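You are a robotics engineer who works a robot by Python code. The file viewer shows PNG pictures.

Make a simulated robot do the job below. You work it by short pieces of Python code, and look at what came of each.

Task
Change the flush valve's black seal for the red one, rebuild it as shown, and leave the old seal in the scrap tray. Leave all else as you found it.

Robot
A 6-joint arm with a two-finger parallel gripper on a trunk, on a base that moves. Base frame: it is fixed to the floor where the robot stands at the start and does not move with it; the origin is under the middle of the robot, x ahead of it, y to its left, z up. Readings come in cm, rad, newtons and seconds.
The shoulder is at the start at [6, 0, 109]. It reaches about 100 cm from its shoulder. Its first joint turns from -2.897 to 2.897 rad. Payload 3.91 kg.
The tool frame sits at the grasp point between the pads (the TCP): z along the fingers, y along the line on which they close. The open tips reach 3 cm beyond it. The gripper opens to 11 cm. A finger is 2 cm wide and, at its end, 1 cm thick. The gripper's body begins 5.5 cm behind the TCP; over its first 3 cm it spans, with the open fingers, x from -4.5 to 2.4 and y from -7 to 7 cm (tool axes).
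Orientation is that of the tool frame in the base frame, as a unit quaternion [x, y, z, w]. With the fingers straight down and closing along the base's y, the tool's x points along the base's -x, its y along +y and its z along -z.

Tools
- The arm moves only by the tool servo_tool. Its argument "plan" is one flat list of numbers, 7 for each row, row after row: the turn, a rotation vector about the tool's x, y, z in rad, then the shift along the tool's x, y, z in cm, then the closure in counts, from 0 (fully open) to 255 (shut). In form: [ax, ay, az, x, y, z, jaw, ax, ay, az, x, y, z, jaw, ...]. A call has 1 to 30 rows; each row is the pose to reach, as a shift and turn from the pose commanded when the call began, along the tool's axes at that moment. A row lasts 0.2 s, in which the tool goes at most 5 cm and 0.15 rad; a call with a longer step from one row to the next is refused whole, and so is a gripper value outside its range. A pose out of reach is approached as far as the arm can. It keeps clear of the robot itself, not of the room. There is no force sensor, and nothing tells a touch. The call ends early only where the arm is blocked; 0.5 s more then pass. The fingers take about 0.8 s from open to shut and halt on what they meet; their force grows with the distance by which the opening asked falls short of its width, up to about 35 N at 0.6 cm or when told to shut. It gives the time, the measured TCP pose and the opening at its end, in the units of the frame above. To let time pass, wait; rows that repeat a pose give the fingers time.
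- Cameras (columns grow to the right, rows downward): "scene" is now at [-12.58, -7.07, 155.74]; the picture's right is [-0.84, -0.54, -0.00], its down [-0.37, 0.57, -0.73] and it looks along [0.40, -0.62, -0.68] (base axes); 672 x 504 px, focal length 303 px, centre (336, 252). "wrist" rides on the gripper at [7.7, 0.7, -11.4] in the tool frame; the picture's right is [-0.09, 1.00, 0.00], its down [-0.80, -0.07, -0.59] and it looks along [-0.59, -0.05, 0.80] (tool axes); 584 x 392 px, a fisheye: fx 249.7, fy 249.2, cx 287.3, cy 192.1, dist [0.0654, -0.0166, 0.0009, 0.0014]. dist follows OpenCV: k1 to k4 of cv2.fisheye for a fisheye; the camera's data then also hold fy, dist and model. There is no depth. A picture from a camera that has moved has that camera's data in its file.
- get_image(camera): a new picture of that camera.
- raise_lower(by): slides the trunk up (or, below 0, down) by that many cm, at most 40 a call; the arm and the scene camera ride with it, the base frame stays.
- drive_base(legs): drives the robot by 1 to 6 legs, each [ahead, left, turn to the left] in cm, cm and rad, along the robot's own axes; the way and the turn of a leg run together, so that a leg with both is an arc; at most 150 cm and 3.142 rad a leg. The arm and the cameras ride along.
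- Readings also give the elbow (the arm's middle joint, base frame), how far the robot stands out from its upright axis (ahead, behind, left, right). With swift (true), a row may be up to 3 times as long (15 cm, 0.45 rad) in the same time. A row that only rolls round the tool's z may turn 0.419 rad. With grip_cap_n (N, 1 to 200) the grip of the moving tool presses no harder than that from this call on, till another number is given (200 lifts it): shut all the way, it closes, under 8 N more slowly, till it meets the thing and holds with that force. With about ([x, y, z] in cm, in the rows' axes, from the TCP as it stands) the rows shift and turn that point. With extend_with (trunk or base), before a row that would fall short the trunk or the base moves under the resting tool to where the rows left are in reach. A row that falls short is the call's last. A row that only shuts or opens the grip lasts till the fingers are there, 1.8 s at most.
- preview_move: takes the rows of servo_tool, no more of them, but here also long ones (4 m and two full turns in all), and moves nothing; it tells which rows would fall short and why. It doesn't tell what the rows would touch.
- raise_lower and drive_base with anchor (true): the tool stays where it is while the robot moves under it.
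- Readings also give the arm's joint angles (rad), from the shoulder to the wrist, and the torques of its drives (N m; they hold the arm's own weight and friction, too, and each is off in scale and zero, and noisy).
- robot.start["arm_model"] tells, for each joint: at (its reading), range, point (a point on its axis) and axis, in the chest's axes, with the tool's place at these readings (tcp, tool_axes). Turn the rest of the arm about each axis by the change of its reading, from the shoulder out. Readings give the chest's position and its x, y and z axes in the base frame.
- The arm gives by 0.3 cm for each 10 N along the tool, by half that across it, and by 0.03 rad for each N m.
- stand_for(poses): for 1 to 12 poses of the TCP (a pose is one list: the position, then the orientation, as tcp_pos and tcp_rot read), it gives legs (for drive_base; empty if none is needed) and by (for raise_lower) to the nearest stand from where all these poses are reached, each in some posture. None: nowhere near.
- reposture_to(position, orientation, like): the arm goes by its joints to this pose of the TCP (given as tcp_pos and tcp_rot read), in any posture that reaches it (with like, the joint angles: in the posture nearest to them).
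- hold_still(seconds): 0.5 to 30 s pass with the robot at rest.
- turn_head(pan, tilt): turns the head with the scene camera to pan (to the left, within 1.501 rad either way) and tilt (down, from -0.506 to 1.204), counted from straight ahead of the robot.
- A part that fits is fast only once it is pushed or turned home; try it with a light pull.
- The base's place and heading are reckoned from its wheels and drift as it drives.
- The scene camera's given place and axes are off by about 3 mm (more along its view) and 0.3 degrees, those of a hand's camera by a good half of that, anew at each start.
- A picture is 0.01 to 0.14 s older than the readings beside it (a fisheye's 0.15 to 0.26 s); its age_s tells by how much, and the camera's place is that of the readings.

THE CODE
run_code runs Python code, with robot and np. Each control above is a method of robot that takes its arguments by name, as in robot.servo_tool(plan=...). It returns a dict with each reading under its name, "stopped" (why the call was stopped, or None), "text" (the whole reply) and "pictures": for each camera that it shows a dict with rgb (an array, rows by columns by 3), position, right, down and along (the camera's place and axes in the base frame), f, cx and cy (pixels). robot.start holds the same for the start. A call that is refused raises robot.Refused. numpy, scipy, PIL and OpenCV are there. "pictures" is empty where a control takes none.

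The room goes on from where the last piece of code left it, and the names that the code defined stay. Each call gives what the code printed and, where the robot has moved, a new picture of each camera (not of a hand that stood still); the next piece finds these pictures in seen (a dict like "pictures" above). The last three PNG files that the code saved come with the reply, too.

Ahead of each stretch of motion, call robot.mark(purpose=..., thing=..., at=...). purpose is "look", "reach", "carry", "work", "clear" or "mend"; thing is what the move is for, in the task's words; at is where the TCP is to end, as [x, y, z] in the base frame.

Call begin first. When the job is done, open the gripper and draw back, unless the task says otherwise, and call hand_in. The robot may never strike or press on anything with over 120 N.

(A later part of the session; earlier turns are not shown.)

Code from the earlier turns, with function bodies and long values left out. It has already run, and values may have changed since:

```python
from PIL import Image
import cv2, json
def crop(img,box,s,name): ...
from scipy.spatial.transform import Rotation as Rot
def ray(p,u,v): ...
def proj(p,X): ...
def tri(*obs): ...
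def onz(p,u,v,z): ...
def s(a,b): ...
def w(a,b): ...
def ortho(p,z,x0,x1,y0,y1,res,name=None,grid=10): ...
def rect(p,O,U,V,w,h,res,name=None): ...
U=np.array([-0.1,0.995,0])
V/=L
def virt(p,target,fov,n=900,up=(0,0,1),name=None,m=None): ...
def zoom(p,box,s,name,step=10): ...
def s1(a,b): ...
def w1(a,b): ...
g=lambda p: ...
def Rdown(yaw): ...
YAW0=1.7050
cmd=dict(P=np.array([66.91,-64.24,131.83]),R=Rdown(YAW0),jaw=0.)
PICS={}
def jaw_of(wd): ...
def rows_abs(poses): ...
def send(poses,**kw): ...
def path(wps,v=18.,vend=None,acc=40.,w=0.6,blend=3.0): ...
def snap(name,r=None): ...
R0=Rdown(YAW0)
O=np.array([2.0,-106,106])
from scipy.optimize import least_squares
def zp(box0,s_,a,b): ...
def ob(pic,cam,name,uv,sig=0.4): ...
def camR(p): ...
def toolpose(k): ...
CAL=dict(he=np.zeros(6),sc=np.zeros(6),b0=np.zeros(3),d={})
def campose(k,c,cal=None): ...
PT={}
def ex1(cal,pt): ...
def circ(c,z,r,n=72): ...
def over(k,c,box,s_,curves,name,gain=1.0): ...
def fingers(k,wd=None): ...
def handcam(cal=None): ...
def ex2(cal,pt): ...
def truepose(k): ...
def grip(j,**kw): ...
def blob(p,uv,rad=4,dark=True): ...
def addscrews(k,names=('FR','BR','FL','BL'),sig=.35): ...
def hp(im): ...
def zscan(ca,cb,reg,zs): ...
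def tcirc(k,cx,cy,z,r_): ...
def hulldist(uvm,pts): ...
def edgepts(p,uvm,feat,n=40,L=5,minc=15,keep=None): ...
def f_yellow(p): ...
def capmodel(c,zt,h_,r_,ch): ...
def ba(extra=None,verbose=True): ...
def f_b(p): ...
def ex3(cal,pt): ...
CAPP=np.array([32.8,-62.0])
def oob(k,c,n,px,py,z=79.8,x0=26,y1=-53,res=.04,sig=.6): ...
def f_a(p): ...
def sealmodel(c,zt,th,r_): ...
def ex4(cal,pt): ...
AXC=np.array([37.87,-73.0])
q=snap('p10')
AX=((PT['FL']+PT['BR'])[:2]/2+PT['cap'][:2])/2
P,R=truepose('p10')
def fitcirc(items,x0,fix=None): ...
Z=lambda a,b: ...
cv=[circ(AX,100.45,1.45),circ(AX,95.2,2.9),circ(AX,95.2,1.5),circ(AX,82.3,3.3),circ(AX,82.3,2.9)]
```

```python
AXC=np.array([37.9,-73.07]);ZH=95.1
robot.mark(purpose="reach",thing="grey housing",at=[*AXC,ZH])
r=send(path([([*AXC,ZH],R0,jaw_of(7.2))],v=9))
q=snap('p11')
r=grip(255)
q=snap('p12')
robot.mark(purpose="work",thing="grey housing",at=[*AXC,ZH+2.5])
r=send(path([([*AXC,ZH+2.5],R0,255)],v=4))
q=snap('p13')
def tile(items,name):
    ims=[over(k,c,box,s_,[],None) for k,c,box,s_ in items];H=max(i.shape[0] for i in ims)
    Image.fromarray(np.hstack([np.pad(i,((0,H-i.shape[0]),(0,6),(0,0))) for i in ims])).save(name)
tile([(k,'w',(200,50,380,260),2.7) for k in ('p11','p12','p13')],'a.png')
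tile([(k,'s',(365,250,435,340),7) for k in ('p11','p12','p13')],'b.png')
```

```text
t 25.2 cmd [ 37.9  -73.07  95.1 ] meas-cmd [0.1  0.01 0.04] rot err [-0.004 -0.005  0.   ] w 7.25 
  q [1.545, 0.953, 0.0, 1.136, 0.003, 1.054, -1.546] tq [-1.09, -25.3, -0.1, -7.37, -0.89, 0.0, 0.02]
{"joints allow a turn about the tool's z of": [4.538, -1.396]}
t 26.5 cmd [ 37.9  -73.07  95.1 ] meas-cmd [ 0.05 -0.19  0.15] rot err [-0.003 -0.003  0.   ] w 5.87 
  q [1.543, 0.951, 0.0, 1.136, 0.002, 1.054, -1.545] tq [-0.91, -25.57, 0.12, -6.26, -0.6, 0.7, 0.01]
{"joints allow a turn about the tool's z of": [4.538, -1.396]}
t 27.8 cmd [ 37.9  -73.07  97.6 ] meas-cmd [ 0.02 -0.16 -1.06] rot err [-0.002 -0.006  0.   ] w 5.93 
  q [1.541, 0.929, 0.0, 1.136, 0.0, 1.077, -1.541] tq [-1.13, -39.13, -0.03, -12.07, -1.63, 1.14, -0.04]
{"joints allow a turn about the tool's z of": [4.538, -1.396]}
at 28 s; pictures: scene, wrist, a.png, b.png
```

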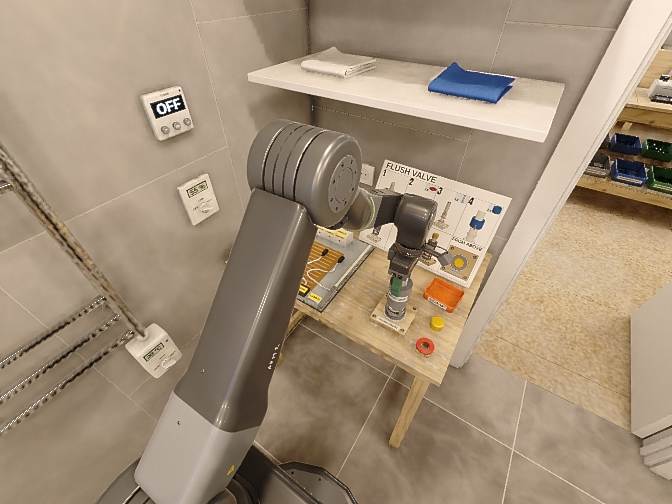

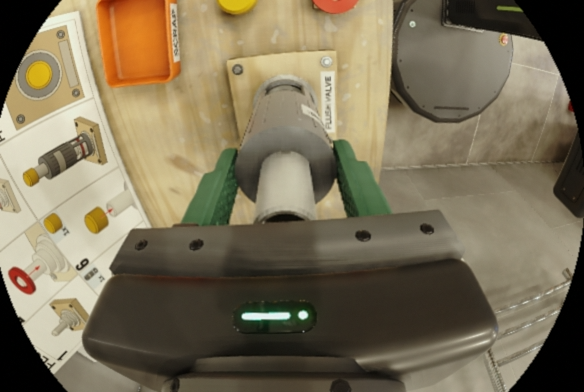

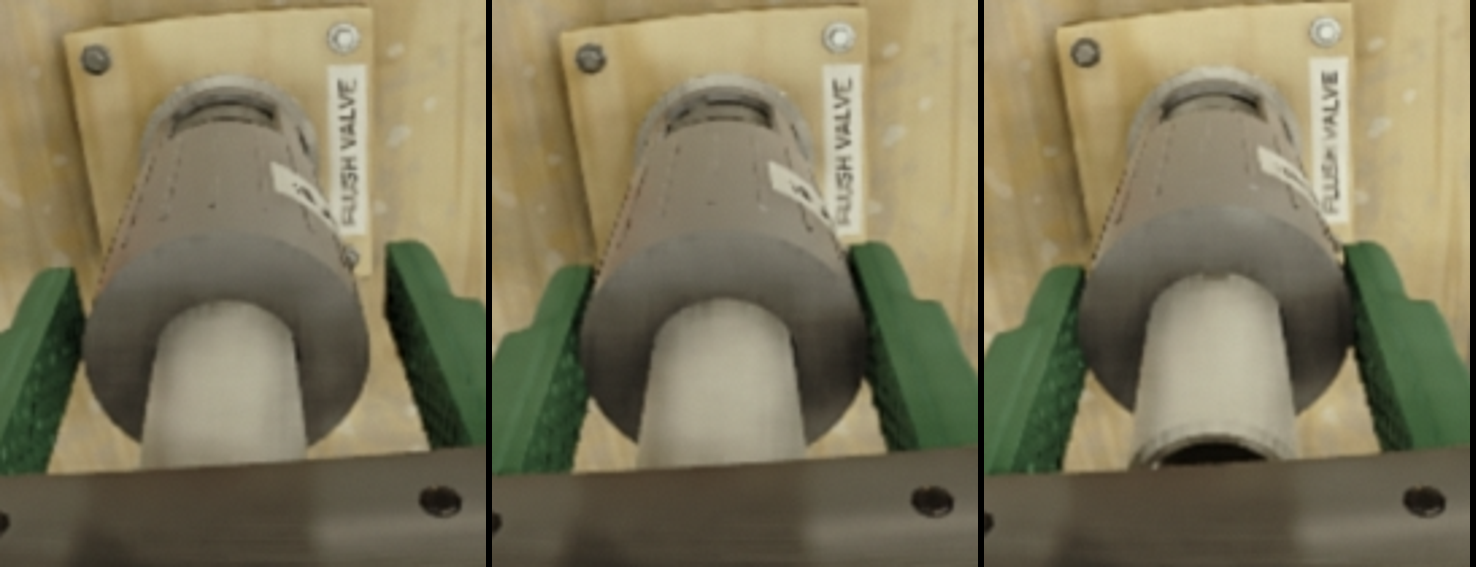

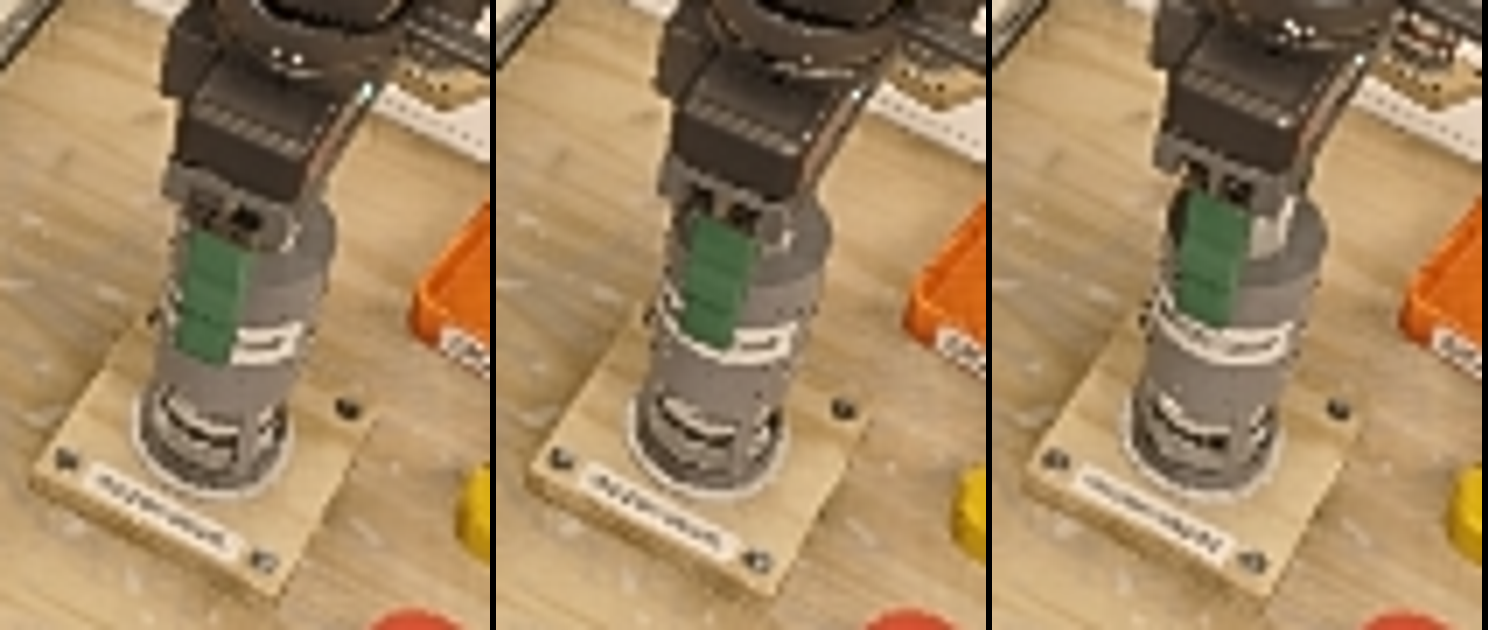

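```python
def cardview(k,c,a0,b0,w_,h_,res):
    return rect(campose(k,c),O+U*a0+V*b0,U,V,w_,h_,res)
ims=[cardview(k,c,1,12,13,17,.035) for k,c in [('p2','w'),('p2','s'),('p1','w'),('p3','s')]]
Image.fromarray(np.hstack(ims)).save('a.png')
ims=[cardview(k,c,21,12,24,17,.035) for k,c in [('p13','w'),('p10','w')]]
Image.fromarray(np.hstack(ims)).save('b.png')
ims=[cardview(k,c,1,0,24,17,.035) for k,c in [('p2','w'),('p10','w')]]
Image.fromarray(np.hstack(ims)).save('c.png')
```

```text
at 28 s; pictures: a.png, b.png, c.png
```

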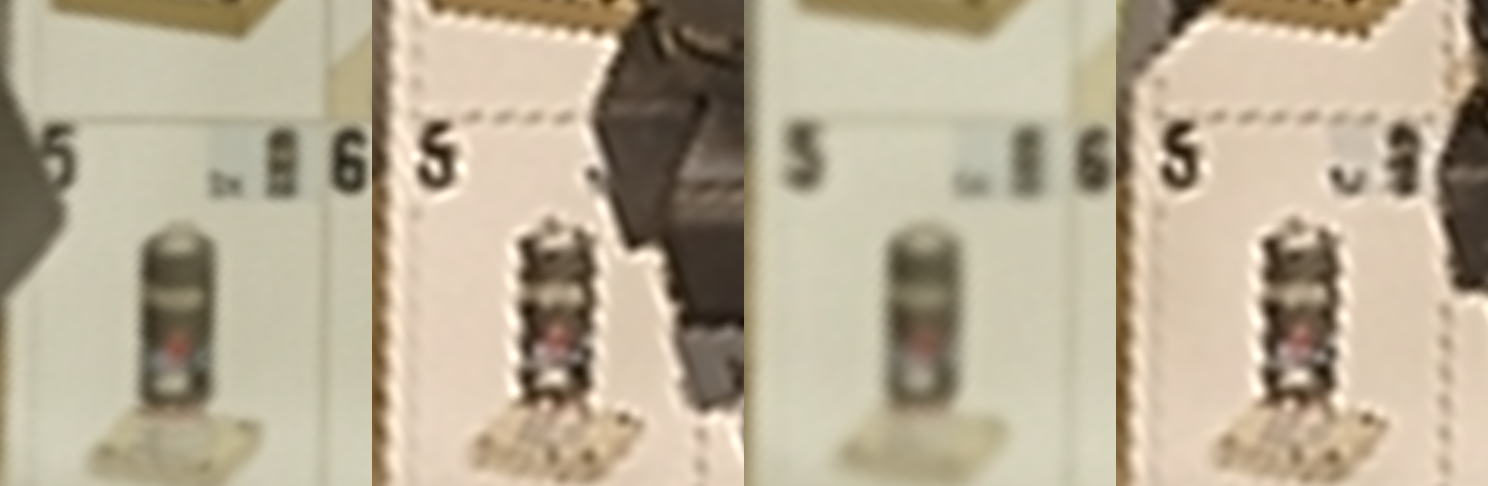

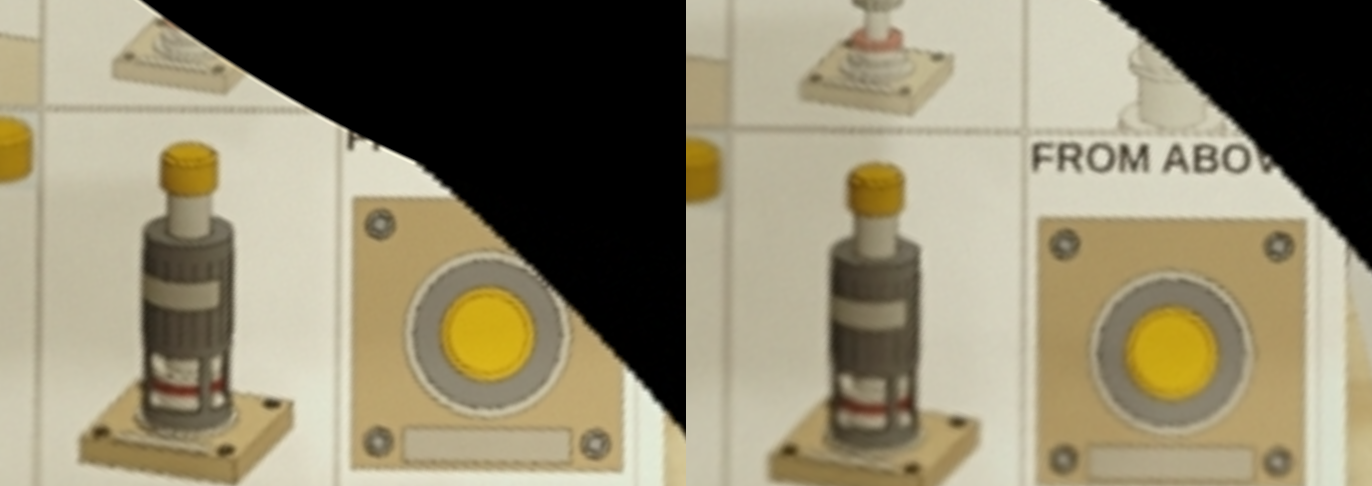

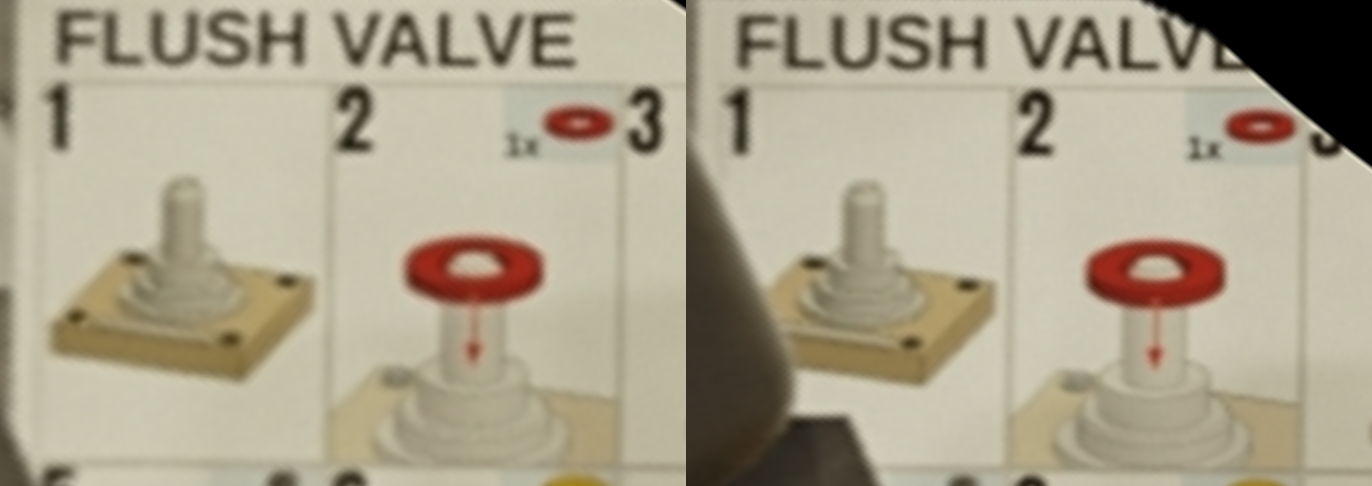

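```python
def unwrap(p,c,r_,a0,a1,z0,z1,res=.012):
    A,Zz=np.meshgrid(np.arange(a0,a1,res/r_),np.arange(z1,z0,-res))
    P=np.stack([c[0]+r_*np.cos(A.ravel()),c[1]+r_*np.sin(A.ravel()),Zz.ravel()],1);uv=proj(p,P)
    return cv2.remap(p['rgb'],uv[:,0].reshape(A.shape).astype('f4'),uv[:,1].reshape(A.shape).astype('f4'),cv2.INTER_LANCZOS4)
ims=[unwrap(campose(k,c),AX,2.98,-1.3,1.5,88.5,93) for k,c in [('p1','s'),('p2','s'),('p3','s'),('p6','s'),('p7','s'),('p10','s'),('p1','w'),('p2','w')]]
Image.fromarray(np.vstack([np.hstack(ims[i:i+2]) for i in range(0,8,2)])).save('a.png')
ims=[unwrap(campose(k,c),AX,2.98,-0.3,1.5,88.5,93) for k,c in [('p10','w'),('p11','w'),('p13','w')]]
Image.fromarray(np.hstack(ims)).save('b.png')
```

```text
at 28 s; pictures: a.png, b.png
```

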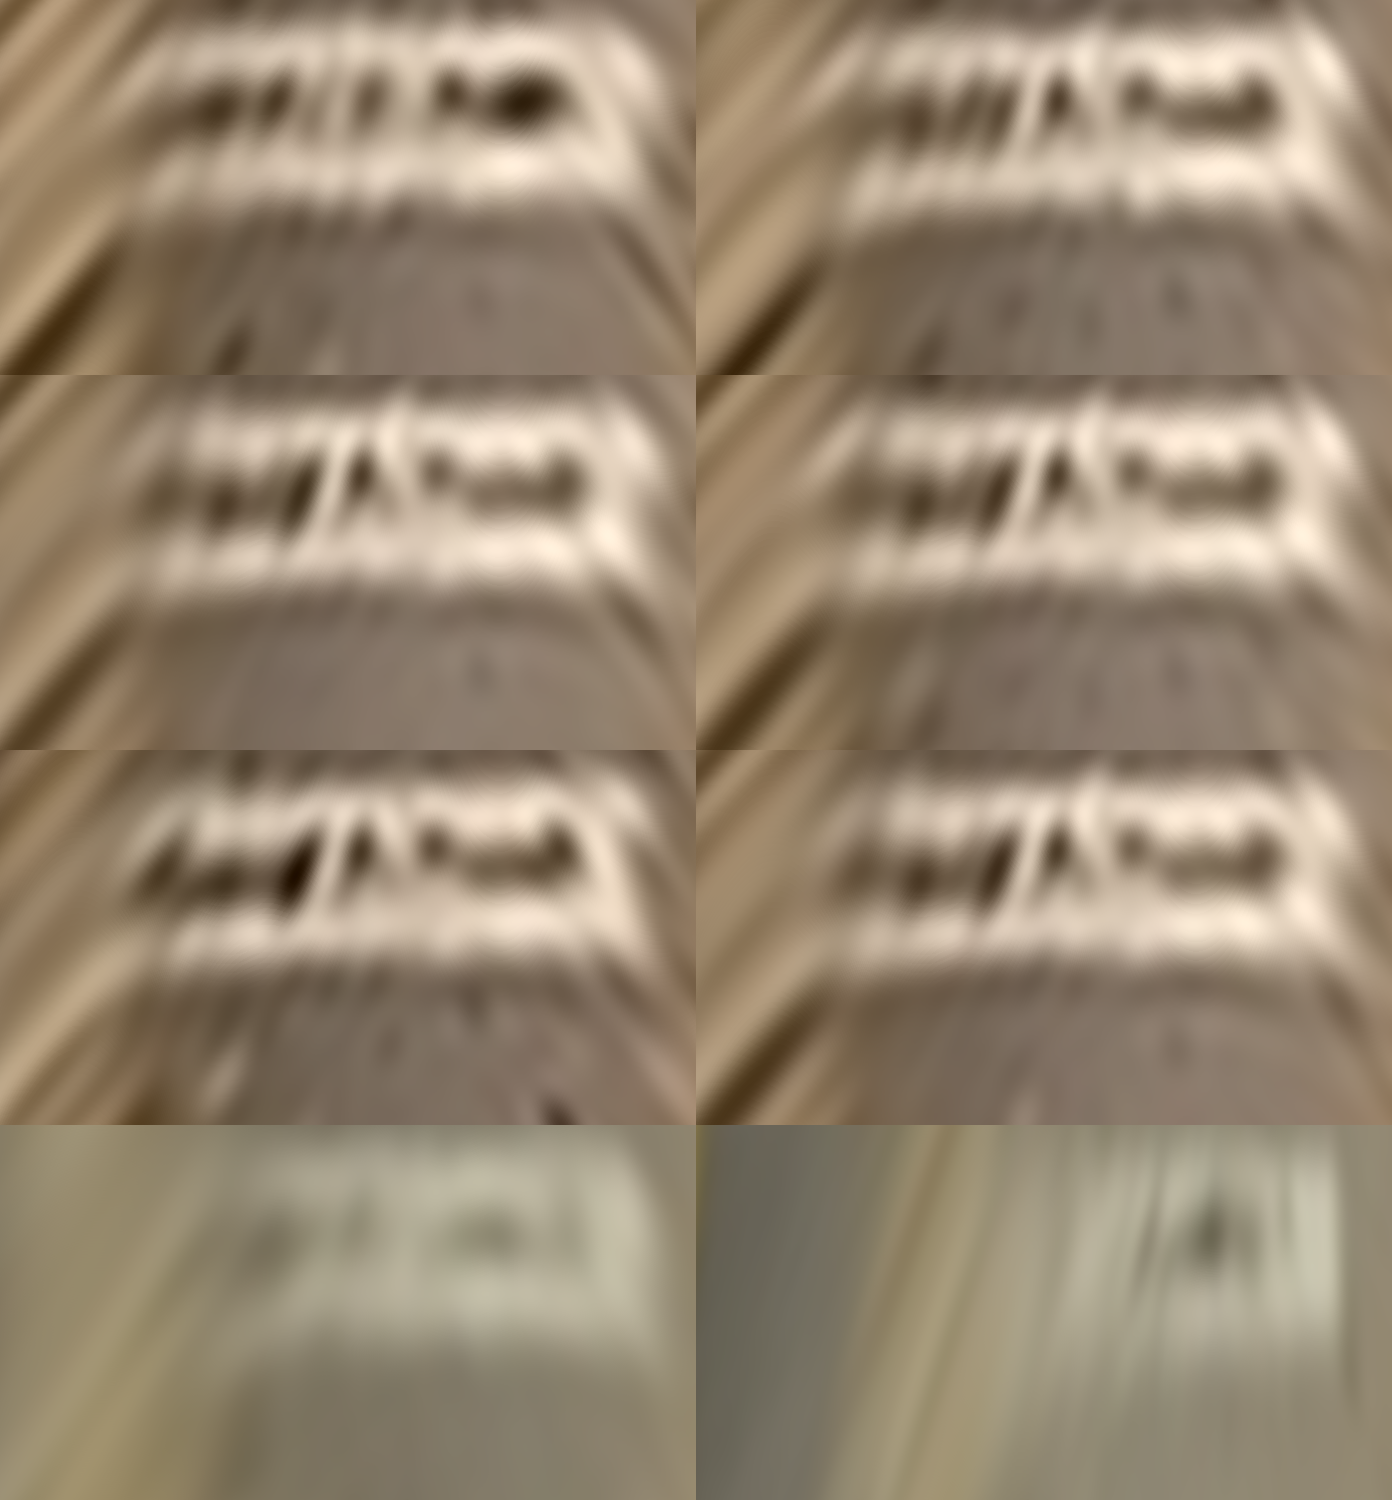

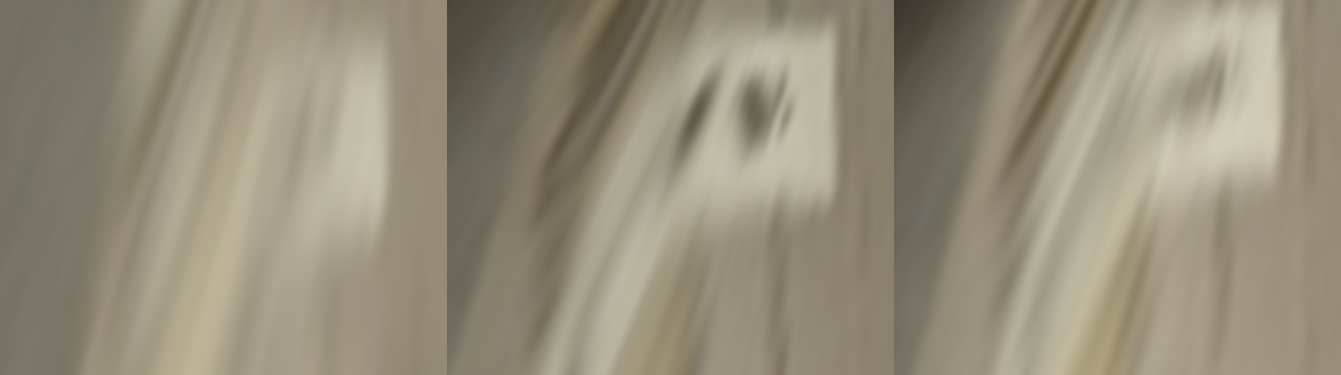

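```python
robot.mark(purpose="mend",thing="grey housing",at=[*AXC,ZH])
r=send(path([([*AXC,96.4],R0,255)],v=5)+[(np.r_[AXC,96.4],R0,jaw_of(7.2))])
YAW1=YAW0-1.3;R1=Rdown(YAW1)
r=send(path([([*AXC,ZH],R1,jaw_of(7.2))],v=12,w=1.2))
q=snap('p14')
tile([('p14','w',(200,50,380,260),4.5),('p14','s',(365,240,445,340),8)],'a.png')
Image.fromarray(unwrap(campose('p14','w'),AX,2.98,-1.0,1.5,88.5,93)).save('b.png')
```

```text
t 28.9 cmd [ 37.9  -73.07  96.4 ] meas-cmd [ 0.07 -0.24 -0.01] rot err [-0.001 -0.007  0.   ] w 7.19 
  q [1.539, 0.937, 0.0, 1.126, 0.002, 1.084, -1.539] tq [-0.02, -25.22, 0.33, -7.33, -0.88, 0.15, 0.07]
{"joints allow a turn about the tool's z of": [4.538, -1.396]}
Traceback (most recent call last):
  File "code32", line 5, in <module>
    r=send(path([([*AXC,ZH],R1,jaw_of(7.2))],v=12,w=1.2))
  File "code10", line 18, in send
    r=robot.servo_tool(plan=rows_abs(ch),**kw)
Refused: row 2 steps farther than a row can; nothing moved
at 29 s; pictures: scene, wrist
```

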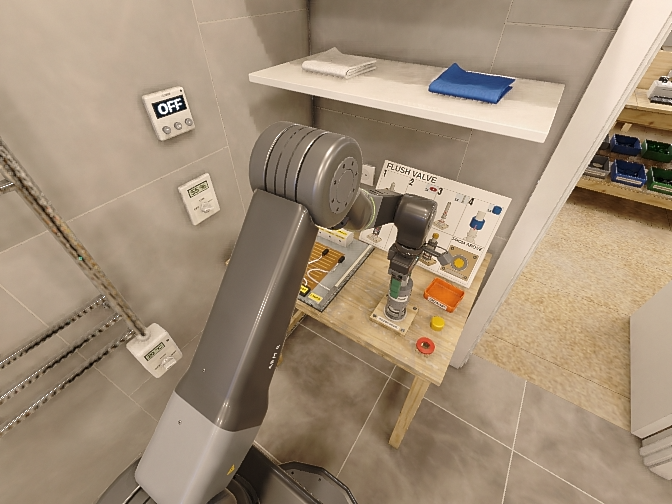

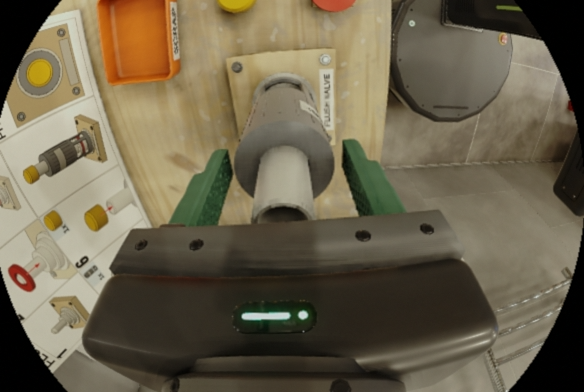

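```python
r=send(path([([*AXC,ZH],R1,jaw_of(7.2))],v=12,w=0.72))
q=snap('p14')
tile([('p14','w',(200,50,380,260),4.5),('p14','s',(365,240,445,340),8)],'a.png')
Image.fromarray(unwrap(campose('p14','w'),AX,2.98,-1.0,1.5,88.5,93)).save('b.png')
```

```text
t 31.5 cmd [ 37.9  -73.07  95.1 ] meas-cmd [ 0.09 -0.19  0.11] rot err [ 0.003 -0.004 -0.   ] w 7.19 
  q [1.539, 0.955, 0.0, 1.136, -0.003, 1.052, -0.234] tq [-0.51, -25.99, 0.08, -6.7, -0.94, 0.0, -0.05]
{"joints allow a turn about the tool's z of": [3.142, -2.618]}
at 32 s; pictures: scene, wrist, a.png, b.png
```

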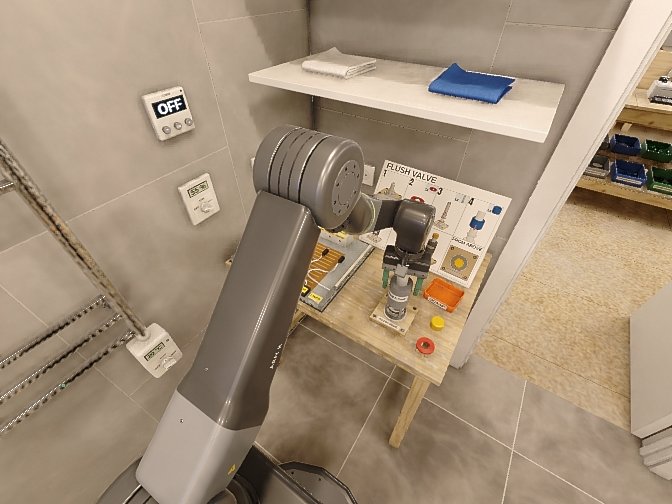

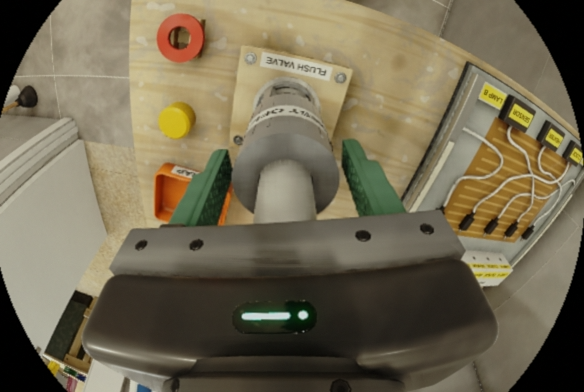

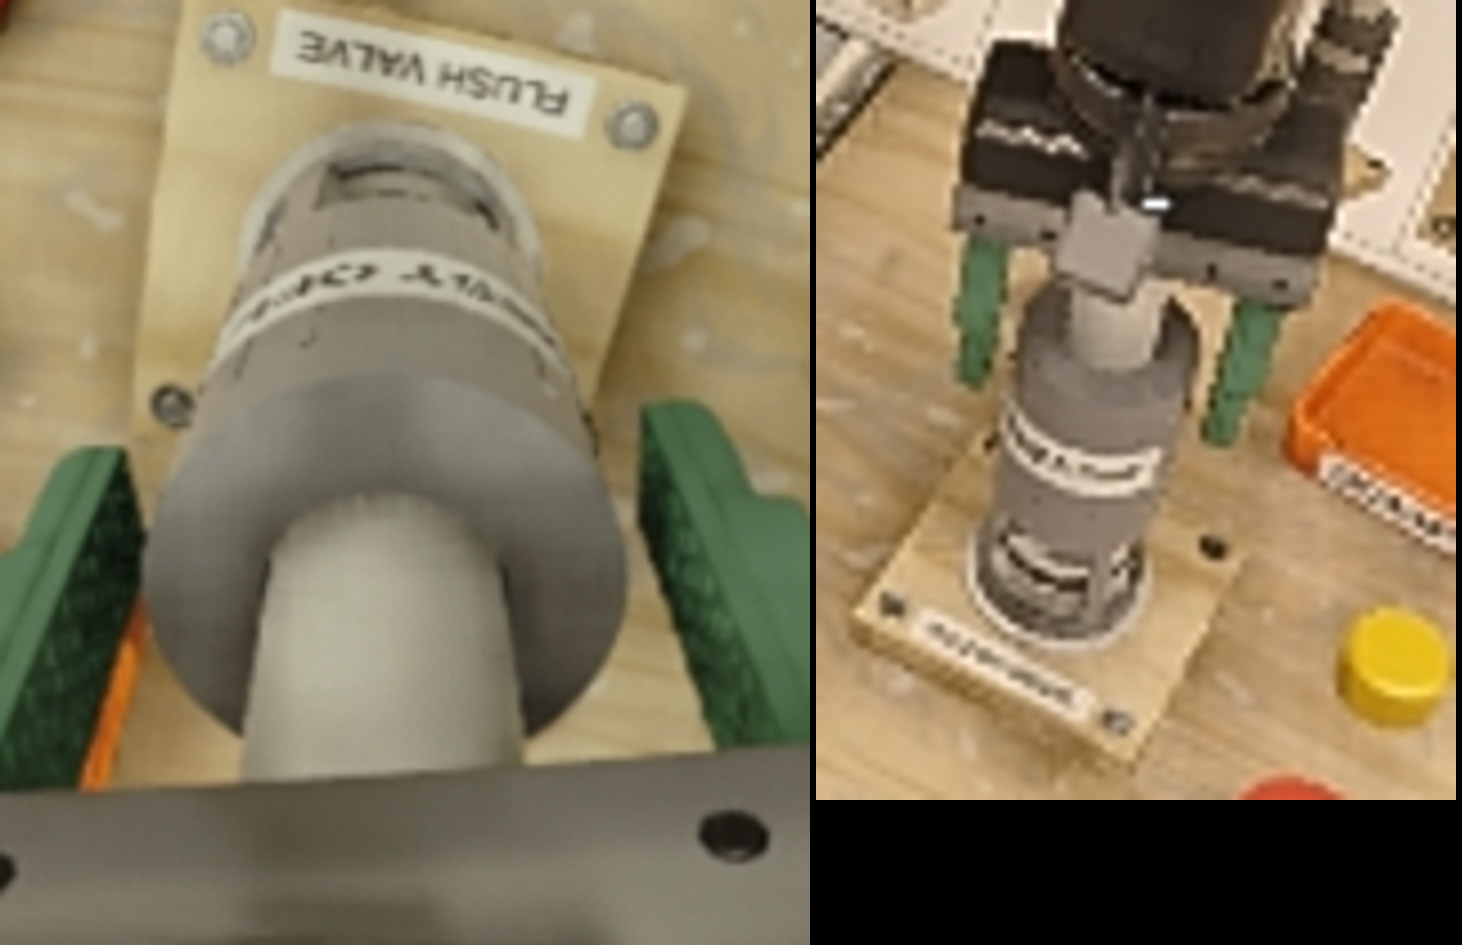

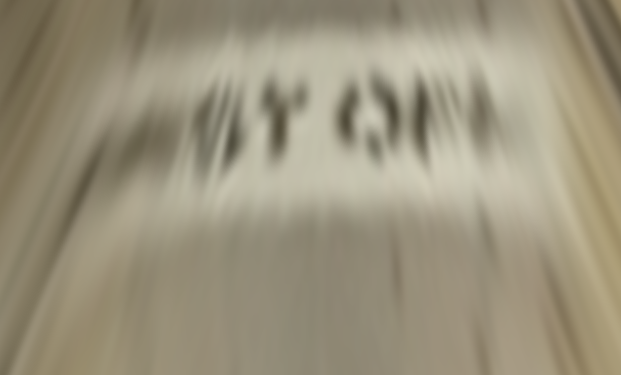

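```python
addscrews('p11',('FR','BR'));addscrews('p14',('FR','FL','BR'));ba(ex4,False)
AX=((PT['FL']+PT['BR'])[:2]/2+PT['cap'][:2])/2;print('AX',AX,CAL['he'])
for k in ('p11','p14'):
    P,R=truepose(k);print(k,P,P-PICS[k]['cmd']['P'],'axis in tool',R.T@(np.r_[AX,94]-P))
r=grip(255)
q=snap('p15')
robot.mark(purpose="work",thing="grey housing",at=[*AXC,ZH])
r=send(path([([*AXC,ZH],Rdown(YAW1+0.5),255)],v=10,w=0.5))
q=snap('p16')
tile([(k,'w',(220,50,360,220),5) for k in ('p15','p16')],'a.png')
tile([(k,'s',(365,250,435,340),8) for k in ('p15','p16')],'b.png')
```

```text
p11 FR [326.741  63.043] [0.016 0.514]
p11 BR [234.939  71.241] [0.092 0.069]
p14 FR [248.368  59.089] [ 1.727 -1.065]
p14 FL [338.676  76.421] [1.243 0.925]
p14 BR [238.796 140.826] [ 0.196 -0.624]
AX [ 37.858 -73.355] [-0.05   0.029  0.01  -0.002 -0.003 -0.003]
p11 [ 37.96  -73.09   95.198] [ 0.06  -0.02   0.098] axis in tool [-0.243 -0.14   1.199]
p14 [ 37.923 -73.272  95.205] [ 0.023 -0.202  0.105] axis in tool [-0.098  0.052  1.205]
t 32.8 cmd [ 37.9  -73.07  95.1 ] meas-cmd [ 0.08 -0.19  0.1 ] rot err [-0.002 -0.    -0.002] w 5.75 
  q [1.541, 0.953, 0.0, 1.141, 0.002, 1.044, -0.239] tq [-0.77, -25.63, 0.1, -8.19, -0.82, -0.26, -0.01]
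{"joints allow a turn about the tool's z of": [3.142, -2.618]}
t 34.3 cmd [ 37.9  -73.07  95.1 ] meas-cmd [ 0.04 -0.15  0.14] rot err [-0.004  0.    -0.005] w 5.75 
  q [1.543, 0.953, 0.0, 1.14, 0.003, 1.049, -0.74] tq [-1.17, -28.06, 0.09, -8.53, -0.94, -0.54, -0.04]
{"joints allow a turn about the tool's z of": [3.665, -2.269]}
at 34 s; pictures: scene, wrist, a.png, b.png
```

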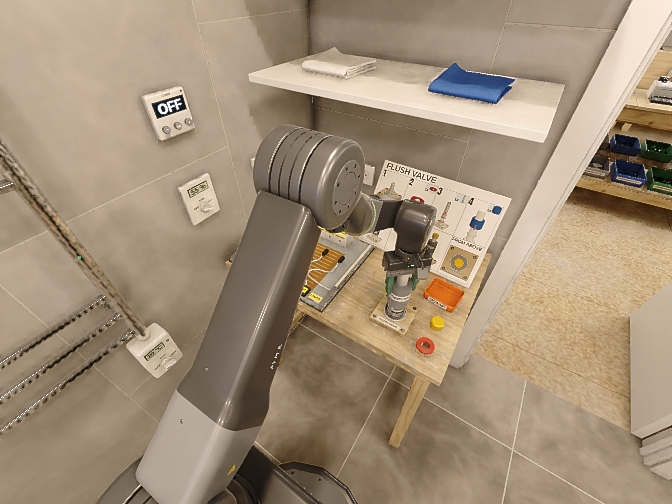

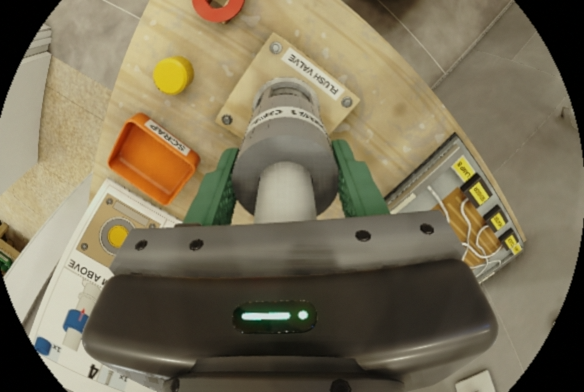

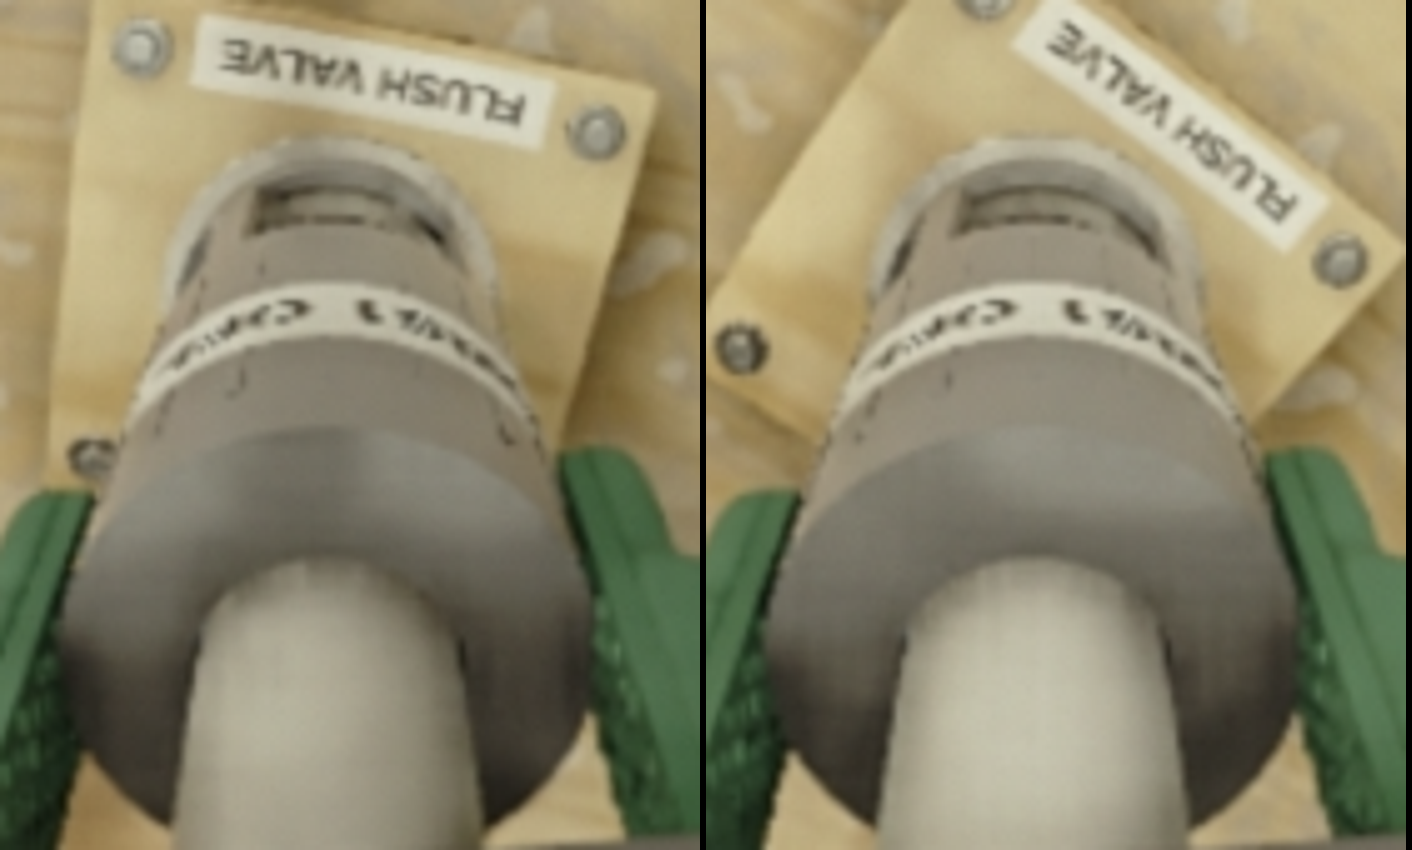

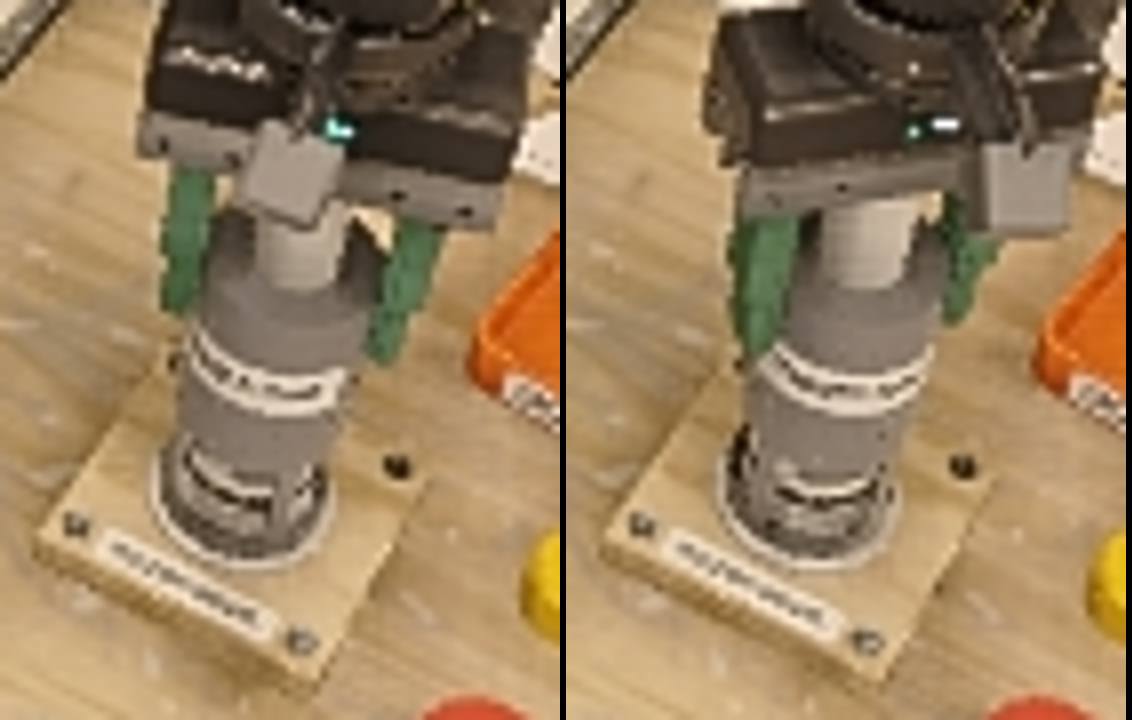

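```python
r=send(path([([*AXC,ZH+0.5],Rdown(YAW1+0.85),255)],v=10,w=0.5))
q=snap('p17')
print(toolpose('p16')[0],toolpose('p17')[0])
tile([(k,'w',(220,50,360,220),5) for k in ('p16','p17')],'a.png')
tile([(k,'s',(365,250,435,340),8) for k in ('p16','p17')],'b.png')
```

```text
t 35.6 cmd [ 37.9  -73.07  95.6 ] meas-cmd [ 0.09  0.07 -0.47] rot err [-0.003 -0.002 -0.001] w 5.75 
  q [1.541, 0.951, 0.0, 1.14, 0.002, 1.049, -1.091] tq [-2.55, -31.21, -0.1, -9.78, -0.88, 0.2, -0.01]
{"joints allow a turn about the tool's z of": [4.014, -1.92]}
[ 37.967 -73.213  95.181] [ 37.892 -73.118  95.12 ]
at 36 s; pictures: scene, wrist, a.png, b.png
```

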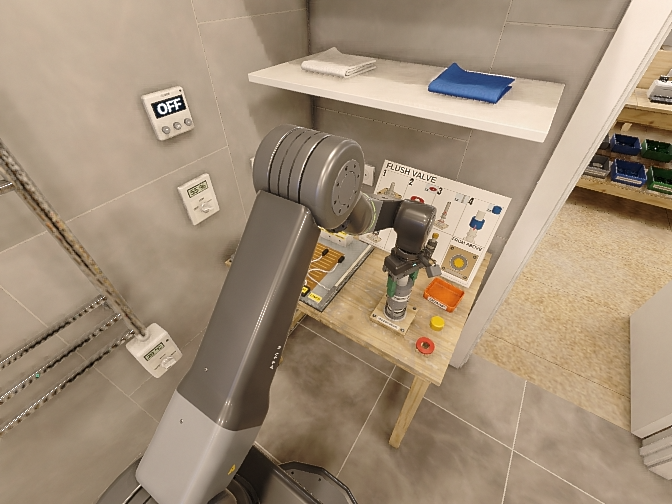

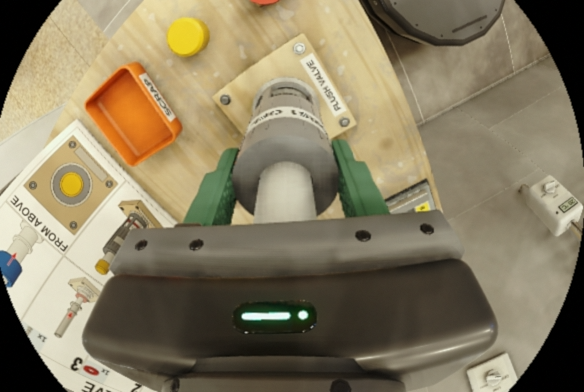

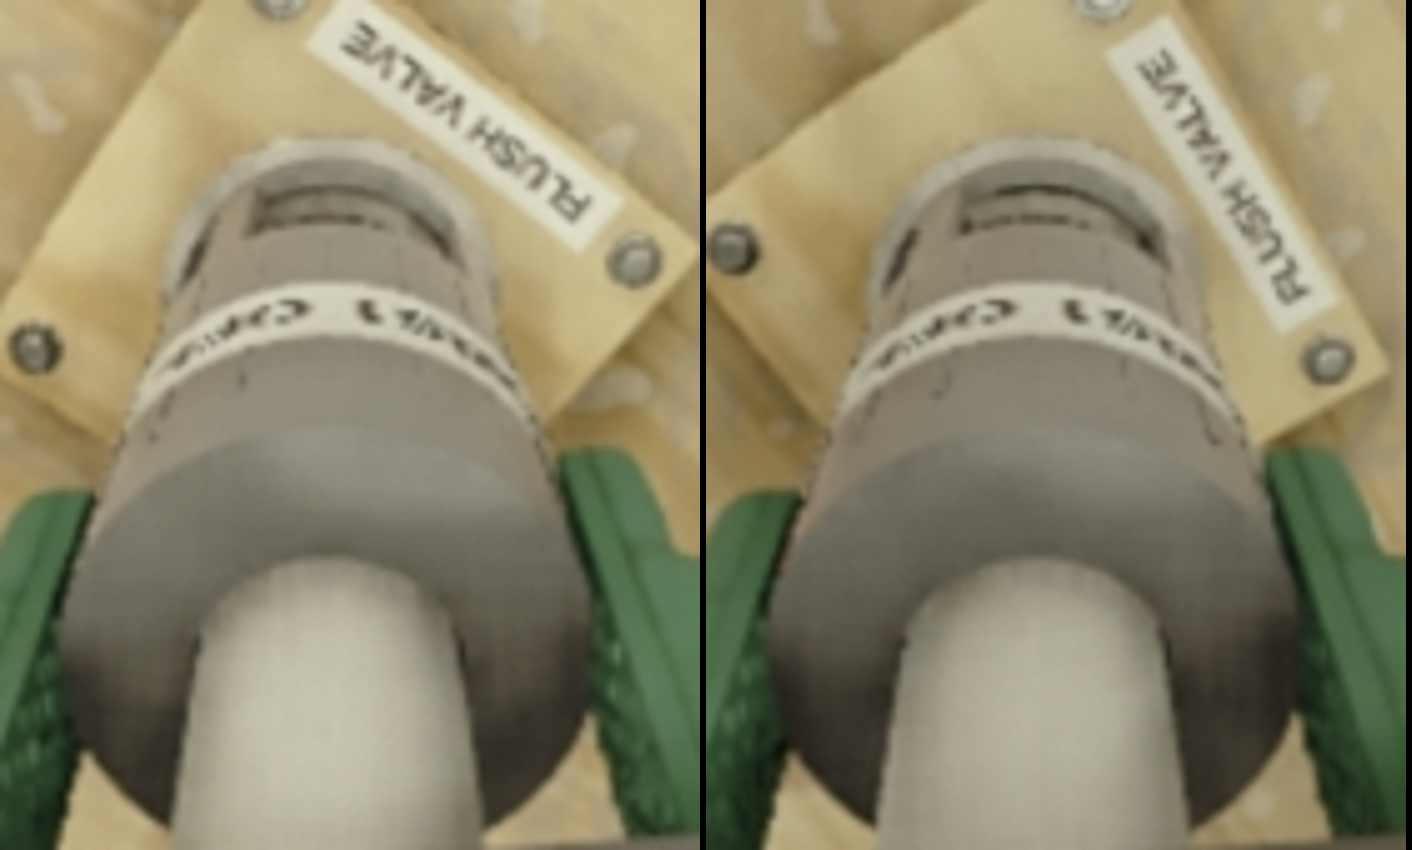

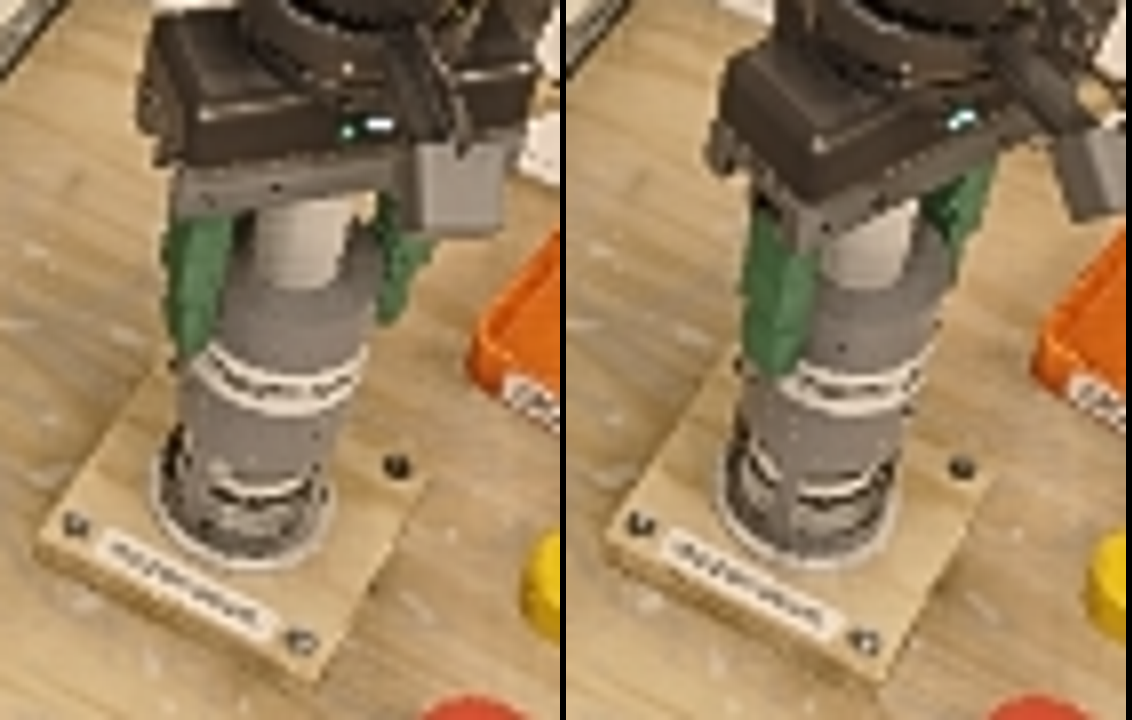

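```python
for a in (1.25,1.65):
    r=send(path([([*AXC,ZH+0.5],Rdown(YAW1+a),255)],v=10,w=0.5))
    q=snap('p18_%g'%a);dz=toolpose('p18_%g'%a)[0][2]-cmd['P'][2];print(a,dz)
    if dz>-0.15 or abs(r['joint torques'][6])>0.25: break
k='p18_%g'%a
tile([(k,'w',(220,50,360,220),5),(k,'s',(365,250,435,340),8)],'a.png')
```

```text
t 36.8 cmd [ 37.9  -73.07  95.6 ] meas-cmd [ 0.05  0.08 -0.44] rot err [-0.001 -0.001 -0.004] w 5.75 
  q [1.543, 0.951, 0.0, 1.138, 0.002, 1.051, -1.491] tq [-2.33, -31.66, 0.01, -10.1, -0.9, 0.3, -0.02]
{"joints allow a turn about the tool's z of": [4.363, -1.396]}
1.25 -0.438903242748637
t 38.0 cmd [ 37.9  -73.07  95.6 ] meas-cmd [-0.04 -0.04 -0.39] rot err [ 0.001 -0.003 -0.003] w 5.75 
  q [1.541, 0.951, 0.0, 1.138, 0.0, 1.052, -1.888] tq [-3.33, -32.11, -0.07, -9.39, -0.51, 0.48, 0.07]
{"joints allow a turn about the tool's z of": [4.887, -1.047]}
1.65 -0.37201780471319523
at 38 s; pictures: scene, wrist, a.png
```

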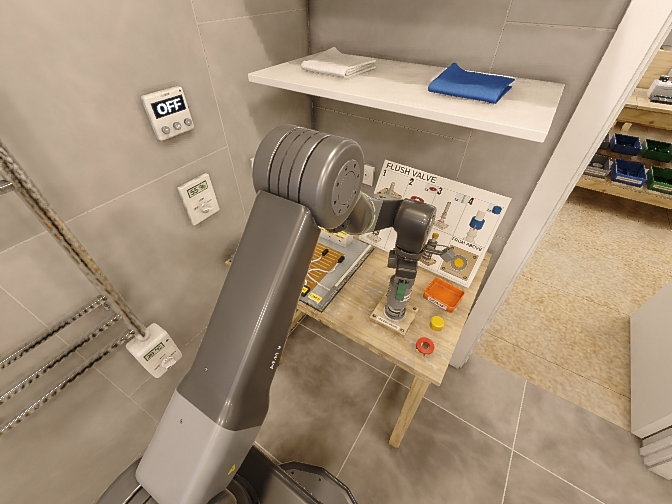

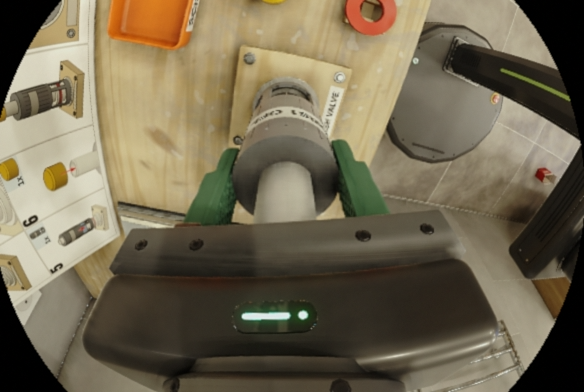

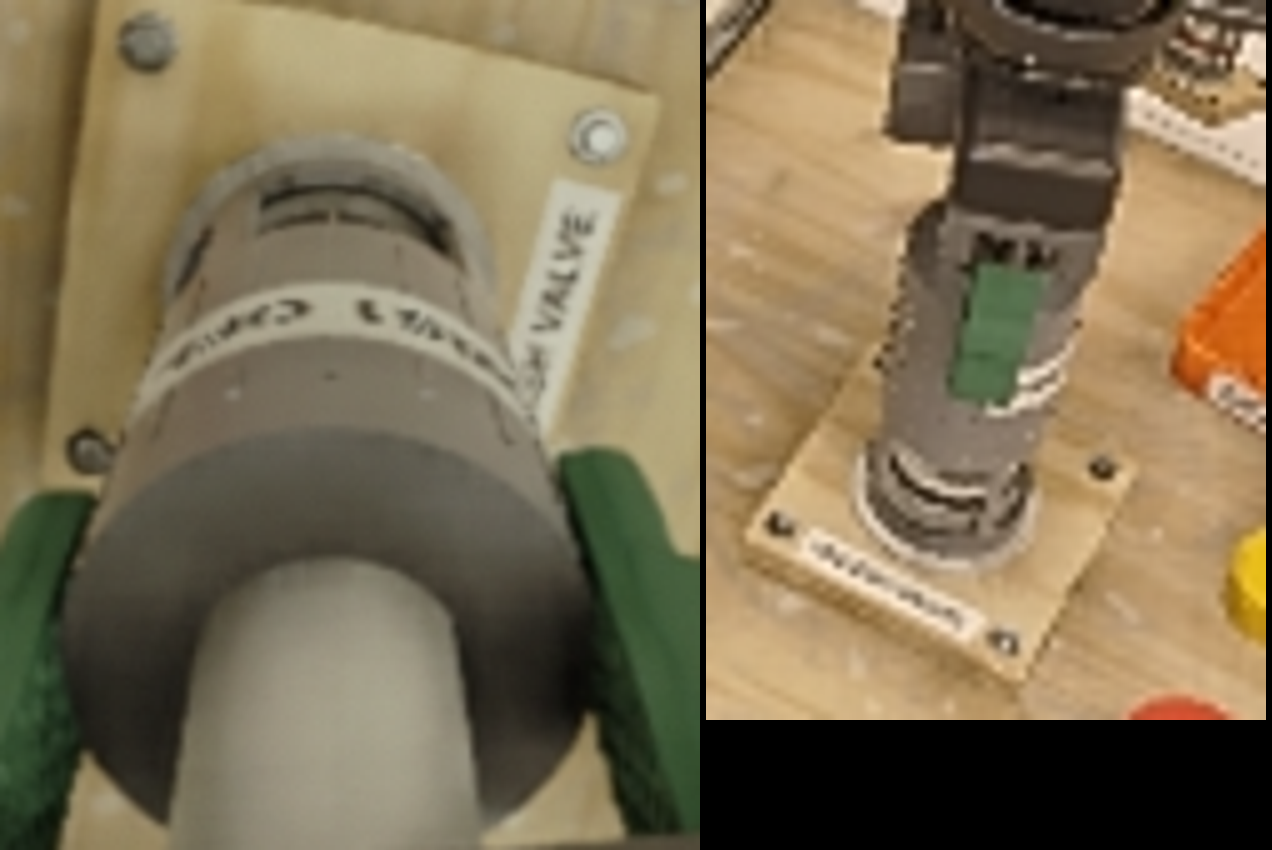

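```python
def ecc(yaw,e=0.2): return np.array([37.92,-73.08])+e*np.array([np.cos(yaw),np.sin(yaw)])
for a in (2.1,2.55):
    r=send(path([([*ecc(YAW1+a),ZH+0.5],Rdown(YAW1+a),255)],v=10,w=0.55))
    k='p18_%g'%a;q=snap(k);dz=toolpose(k)[0][2]-cmd['P'][2];print(a,dz,toolpose(k)[0])
    if dz>-0.15 or abs(r['joint torques'][6])>0.25: break
tile([(k,'w',(220,50,360,220),5),(k,'s',(365,250,435,340),8)],'a.png')
```

```text
t 39.2 cmd [ 37.759 -72.961  95.6  ] meas-cmd [ 0.051 -0.179 -0.35 ] rot err [ 0.    -0.006  0.   ] w 5.75 
  q [1.543, 0.955, 0.0, 1.129, 0.0, 1.059, -2.34] tq [0.22, -32.04, -0.2, -11.03, -1.81, -0.87, 0.0]
{"joints allow a turn about the tool's z of": [5.236, -0.524]}
2.1 -0.38198072899430713 [ 37.746 -73.233  95.218]
t 40.4 cmd [ 37.723 -73.043  95.6  ] meas-cmd [ 0.137 -0.197 -0.28 ] rot err [ 0.002 -0.004  0.   ] w 5.75 
  q [1.541, 0.955, 0.0, 1.129, -0.002, 1.059, -2.789] tq [0.09, -31.67, -0.06, -11.36, -1.73, -0.81, -0.02]
{"joints allow a turn about the tool's z of": [5.76, -0.175]}
2.55 -0.29473717419094214 [ 37.783 -73.288  95.305]
at 40 s; pictures: scene, wrist, a.png
```

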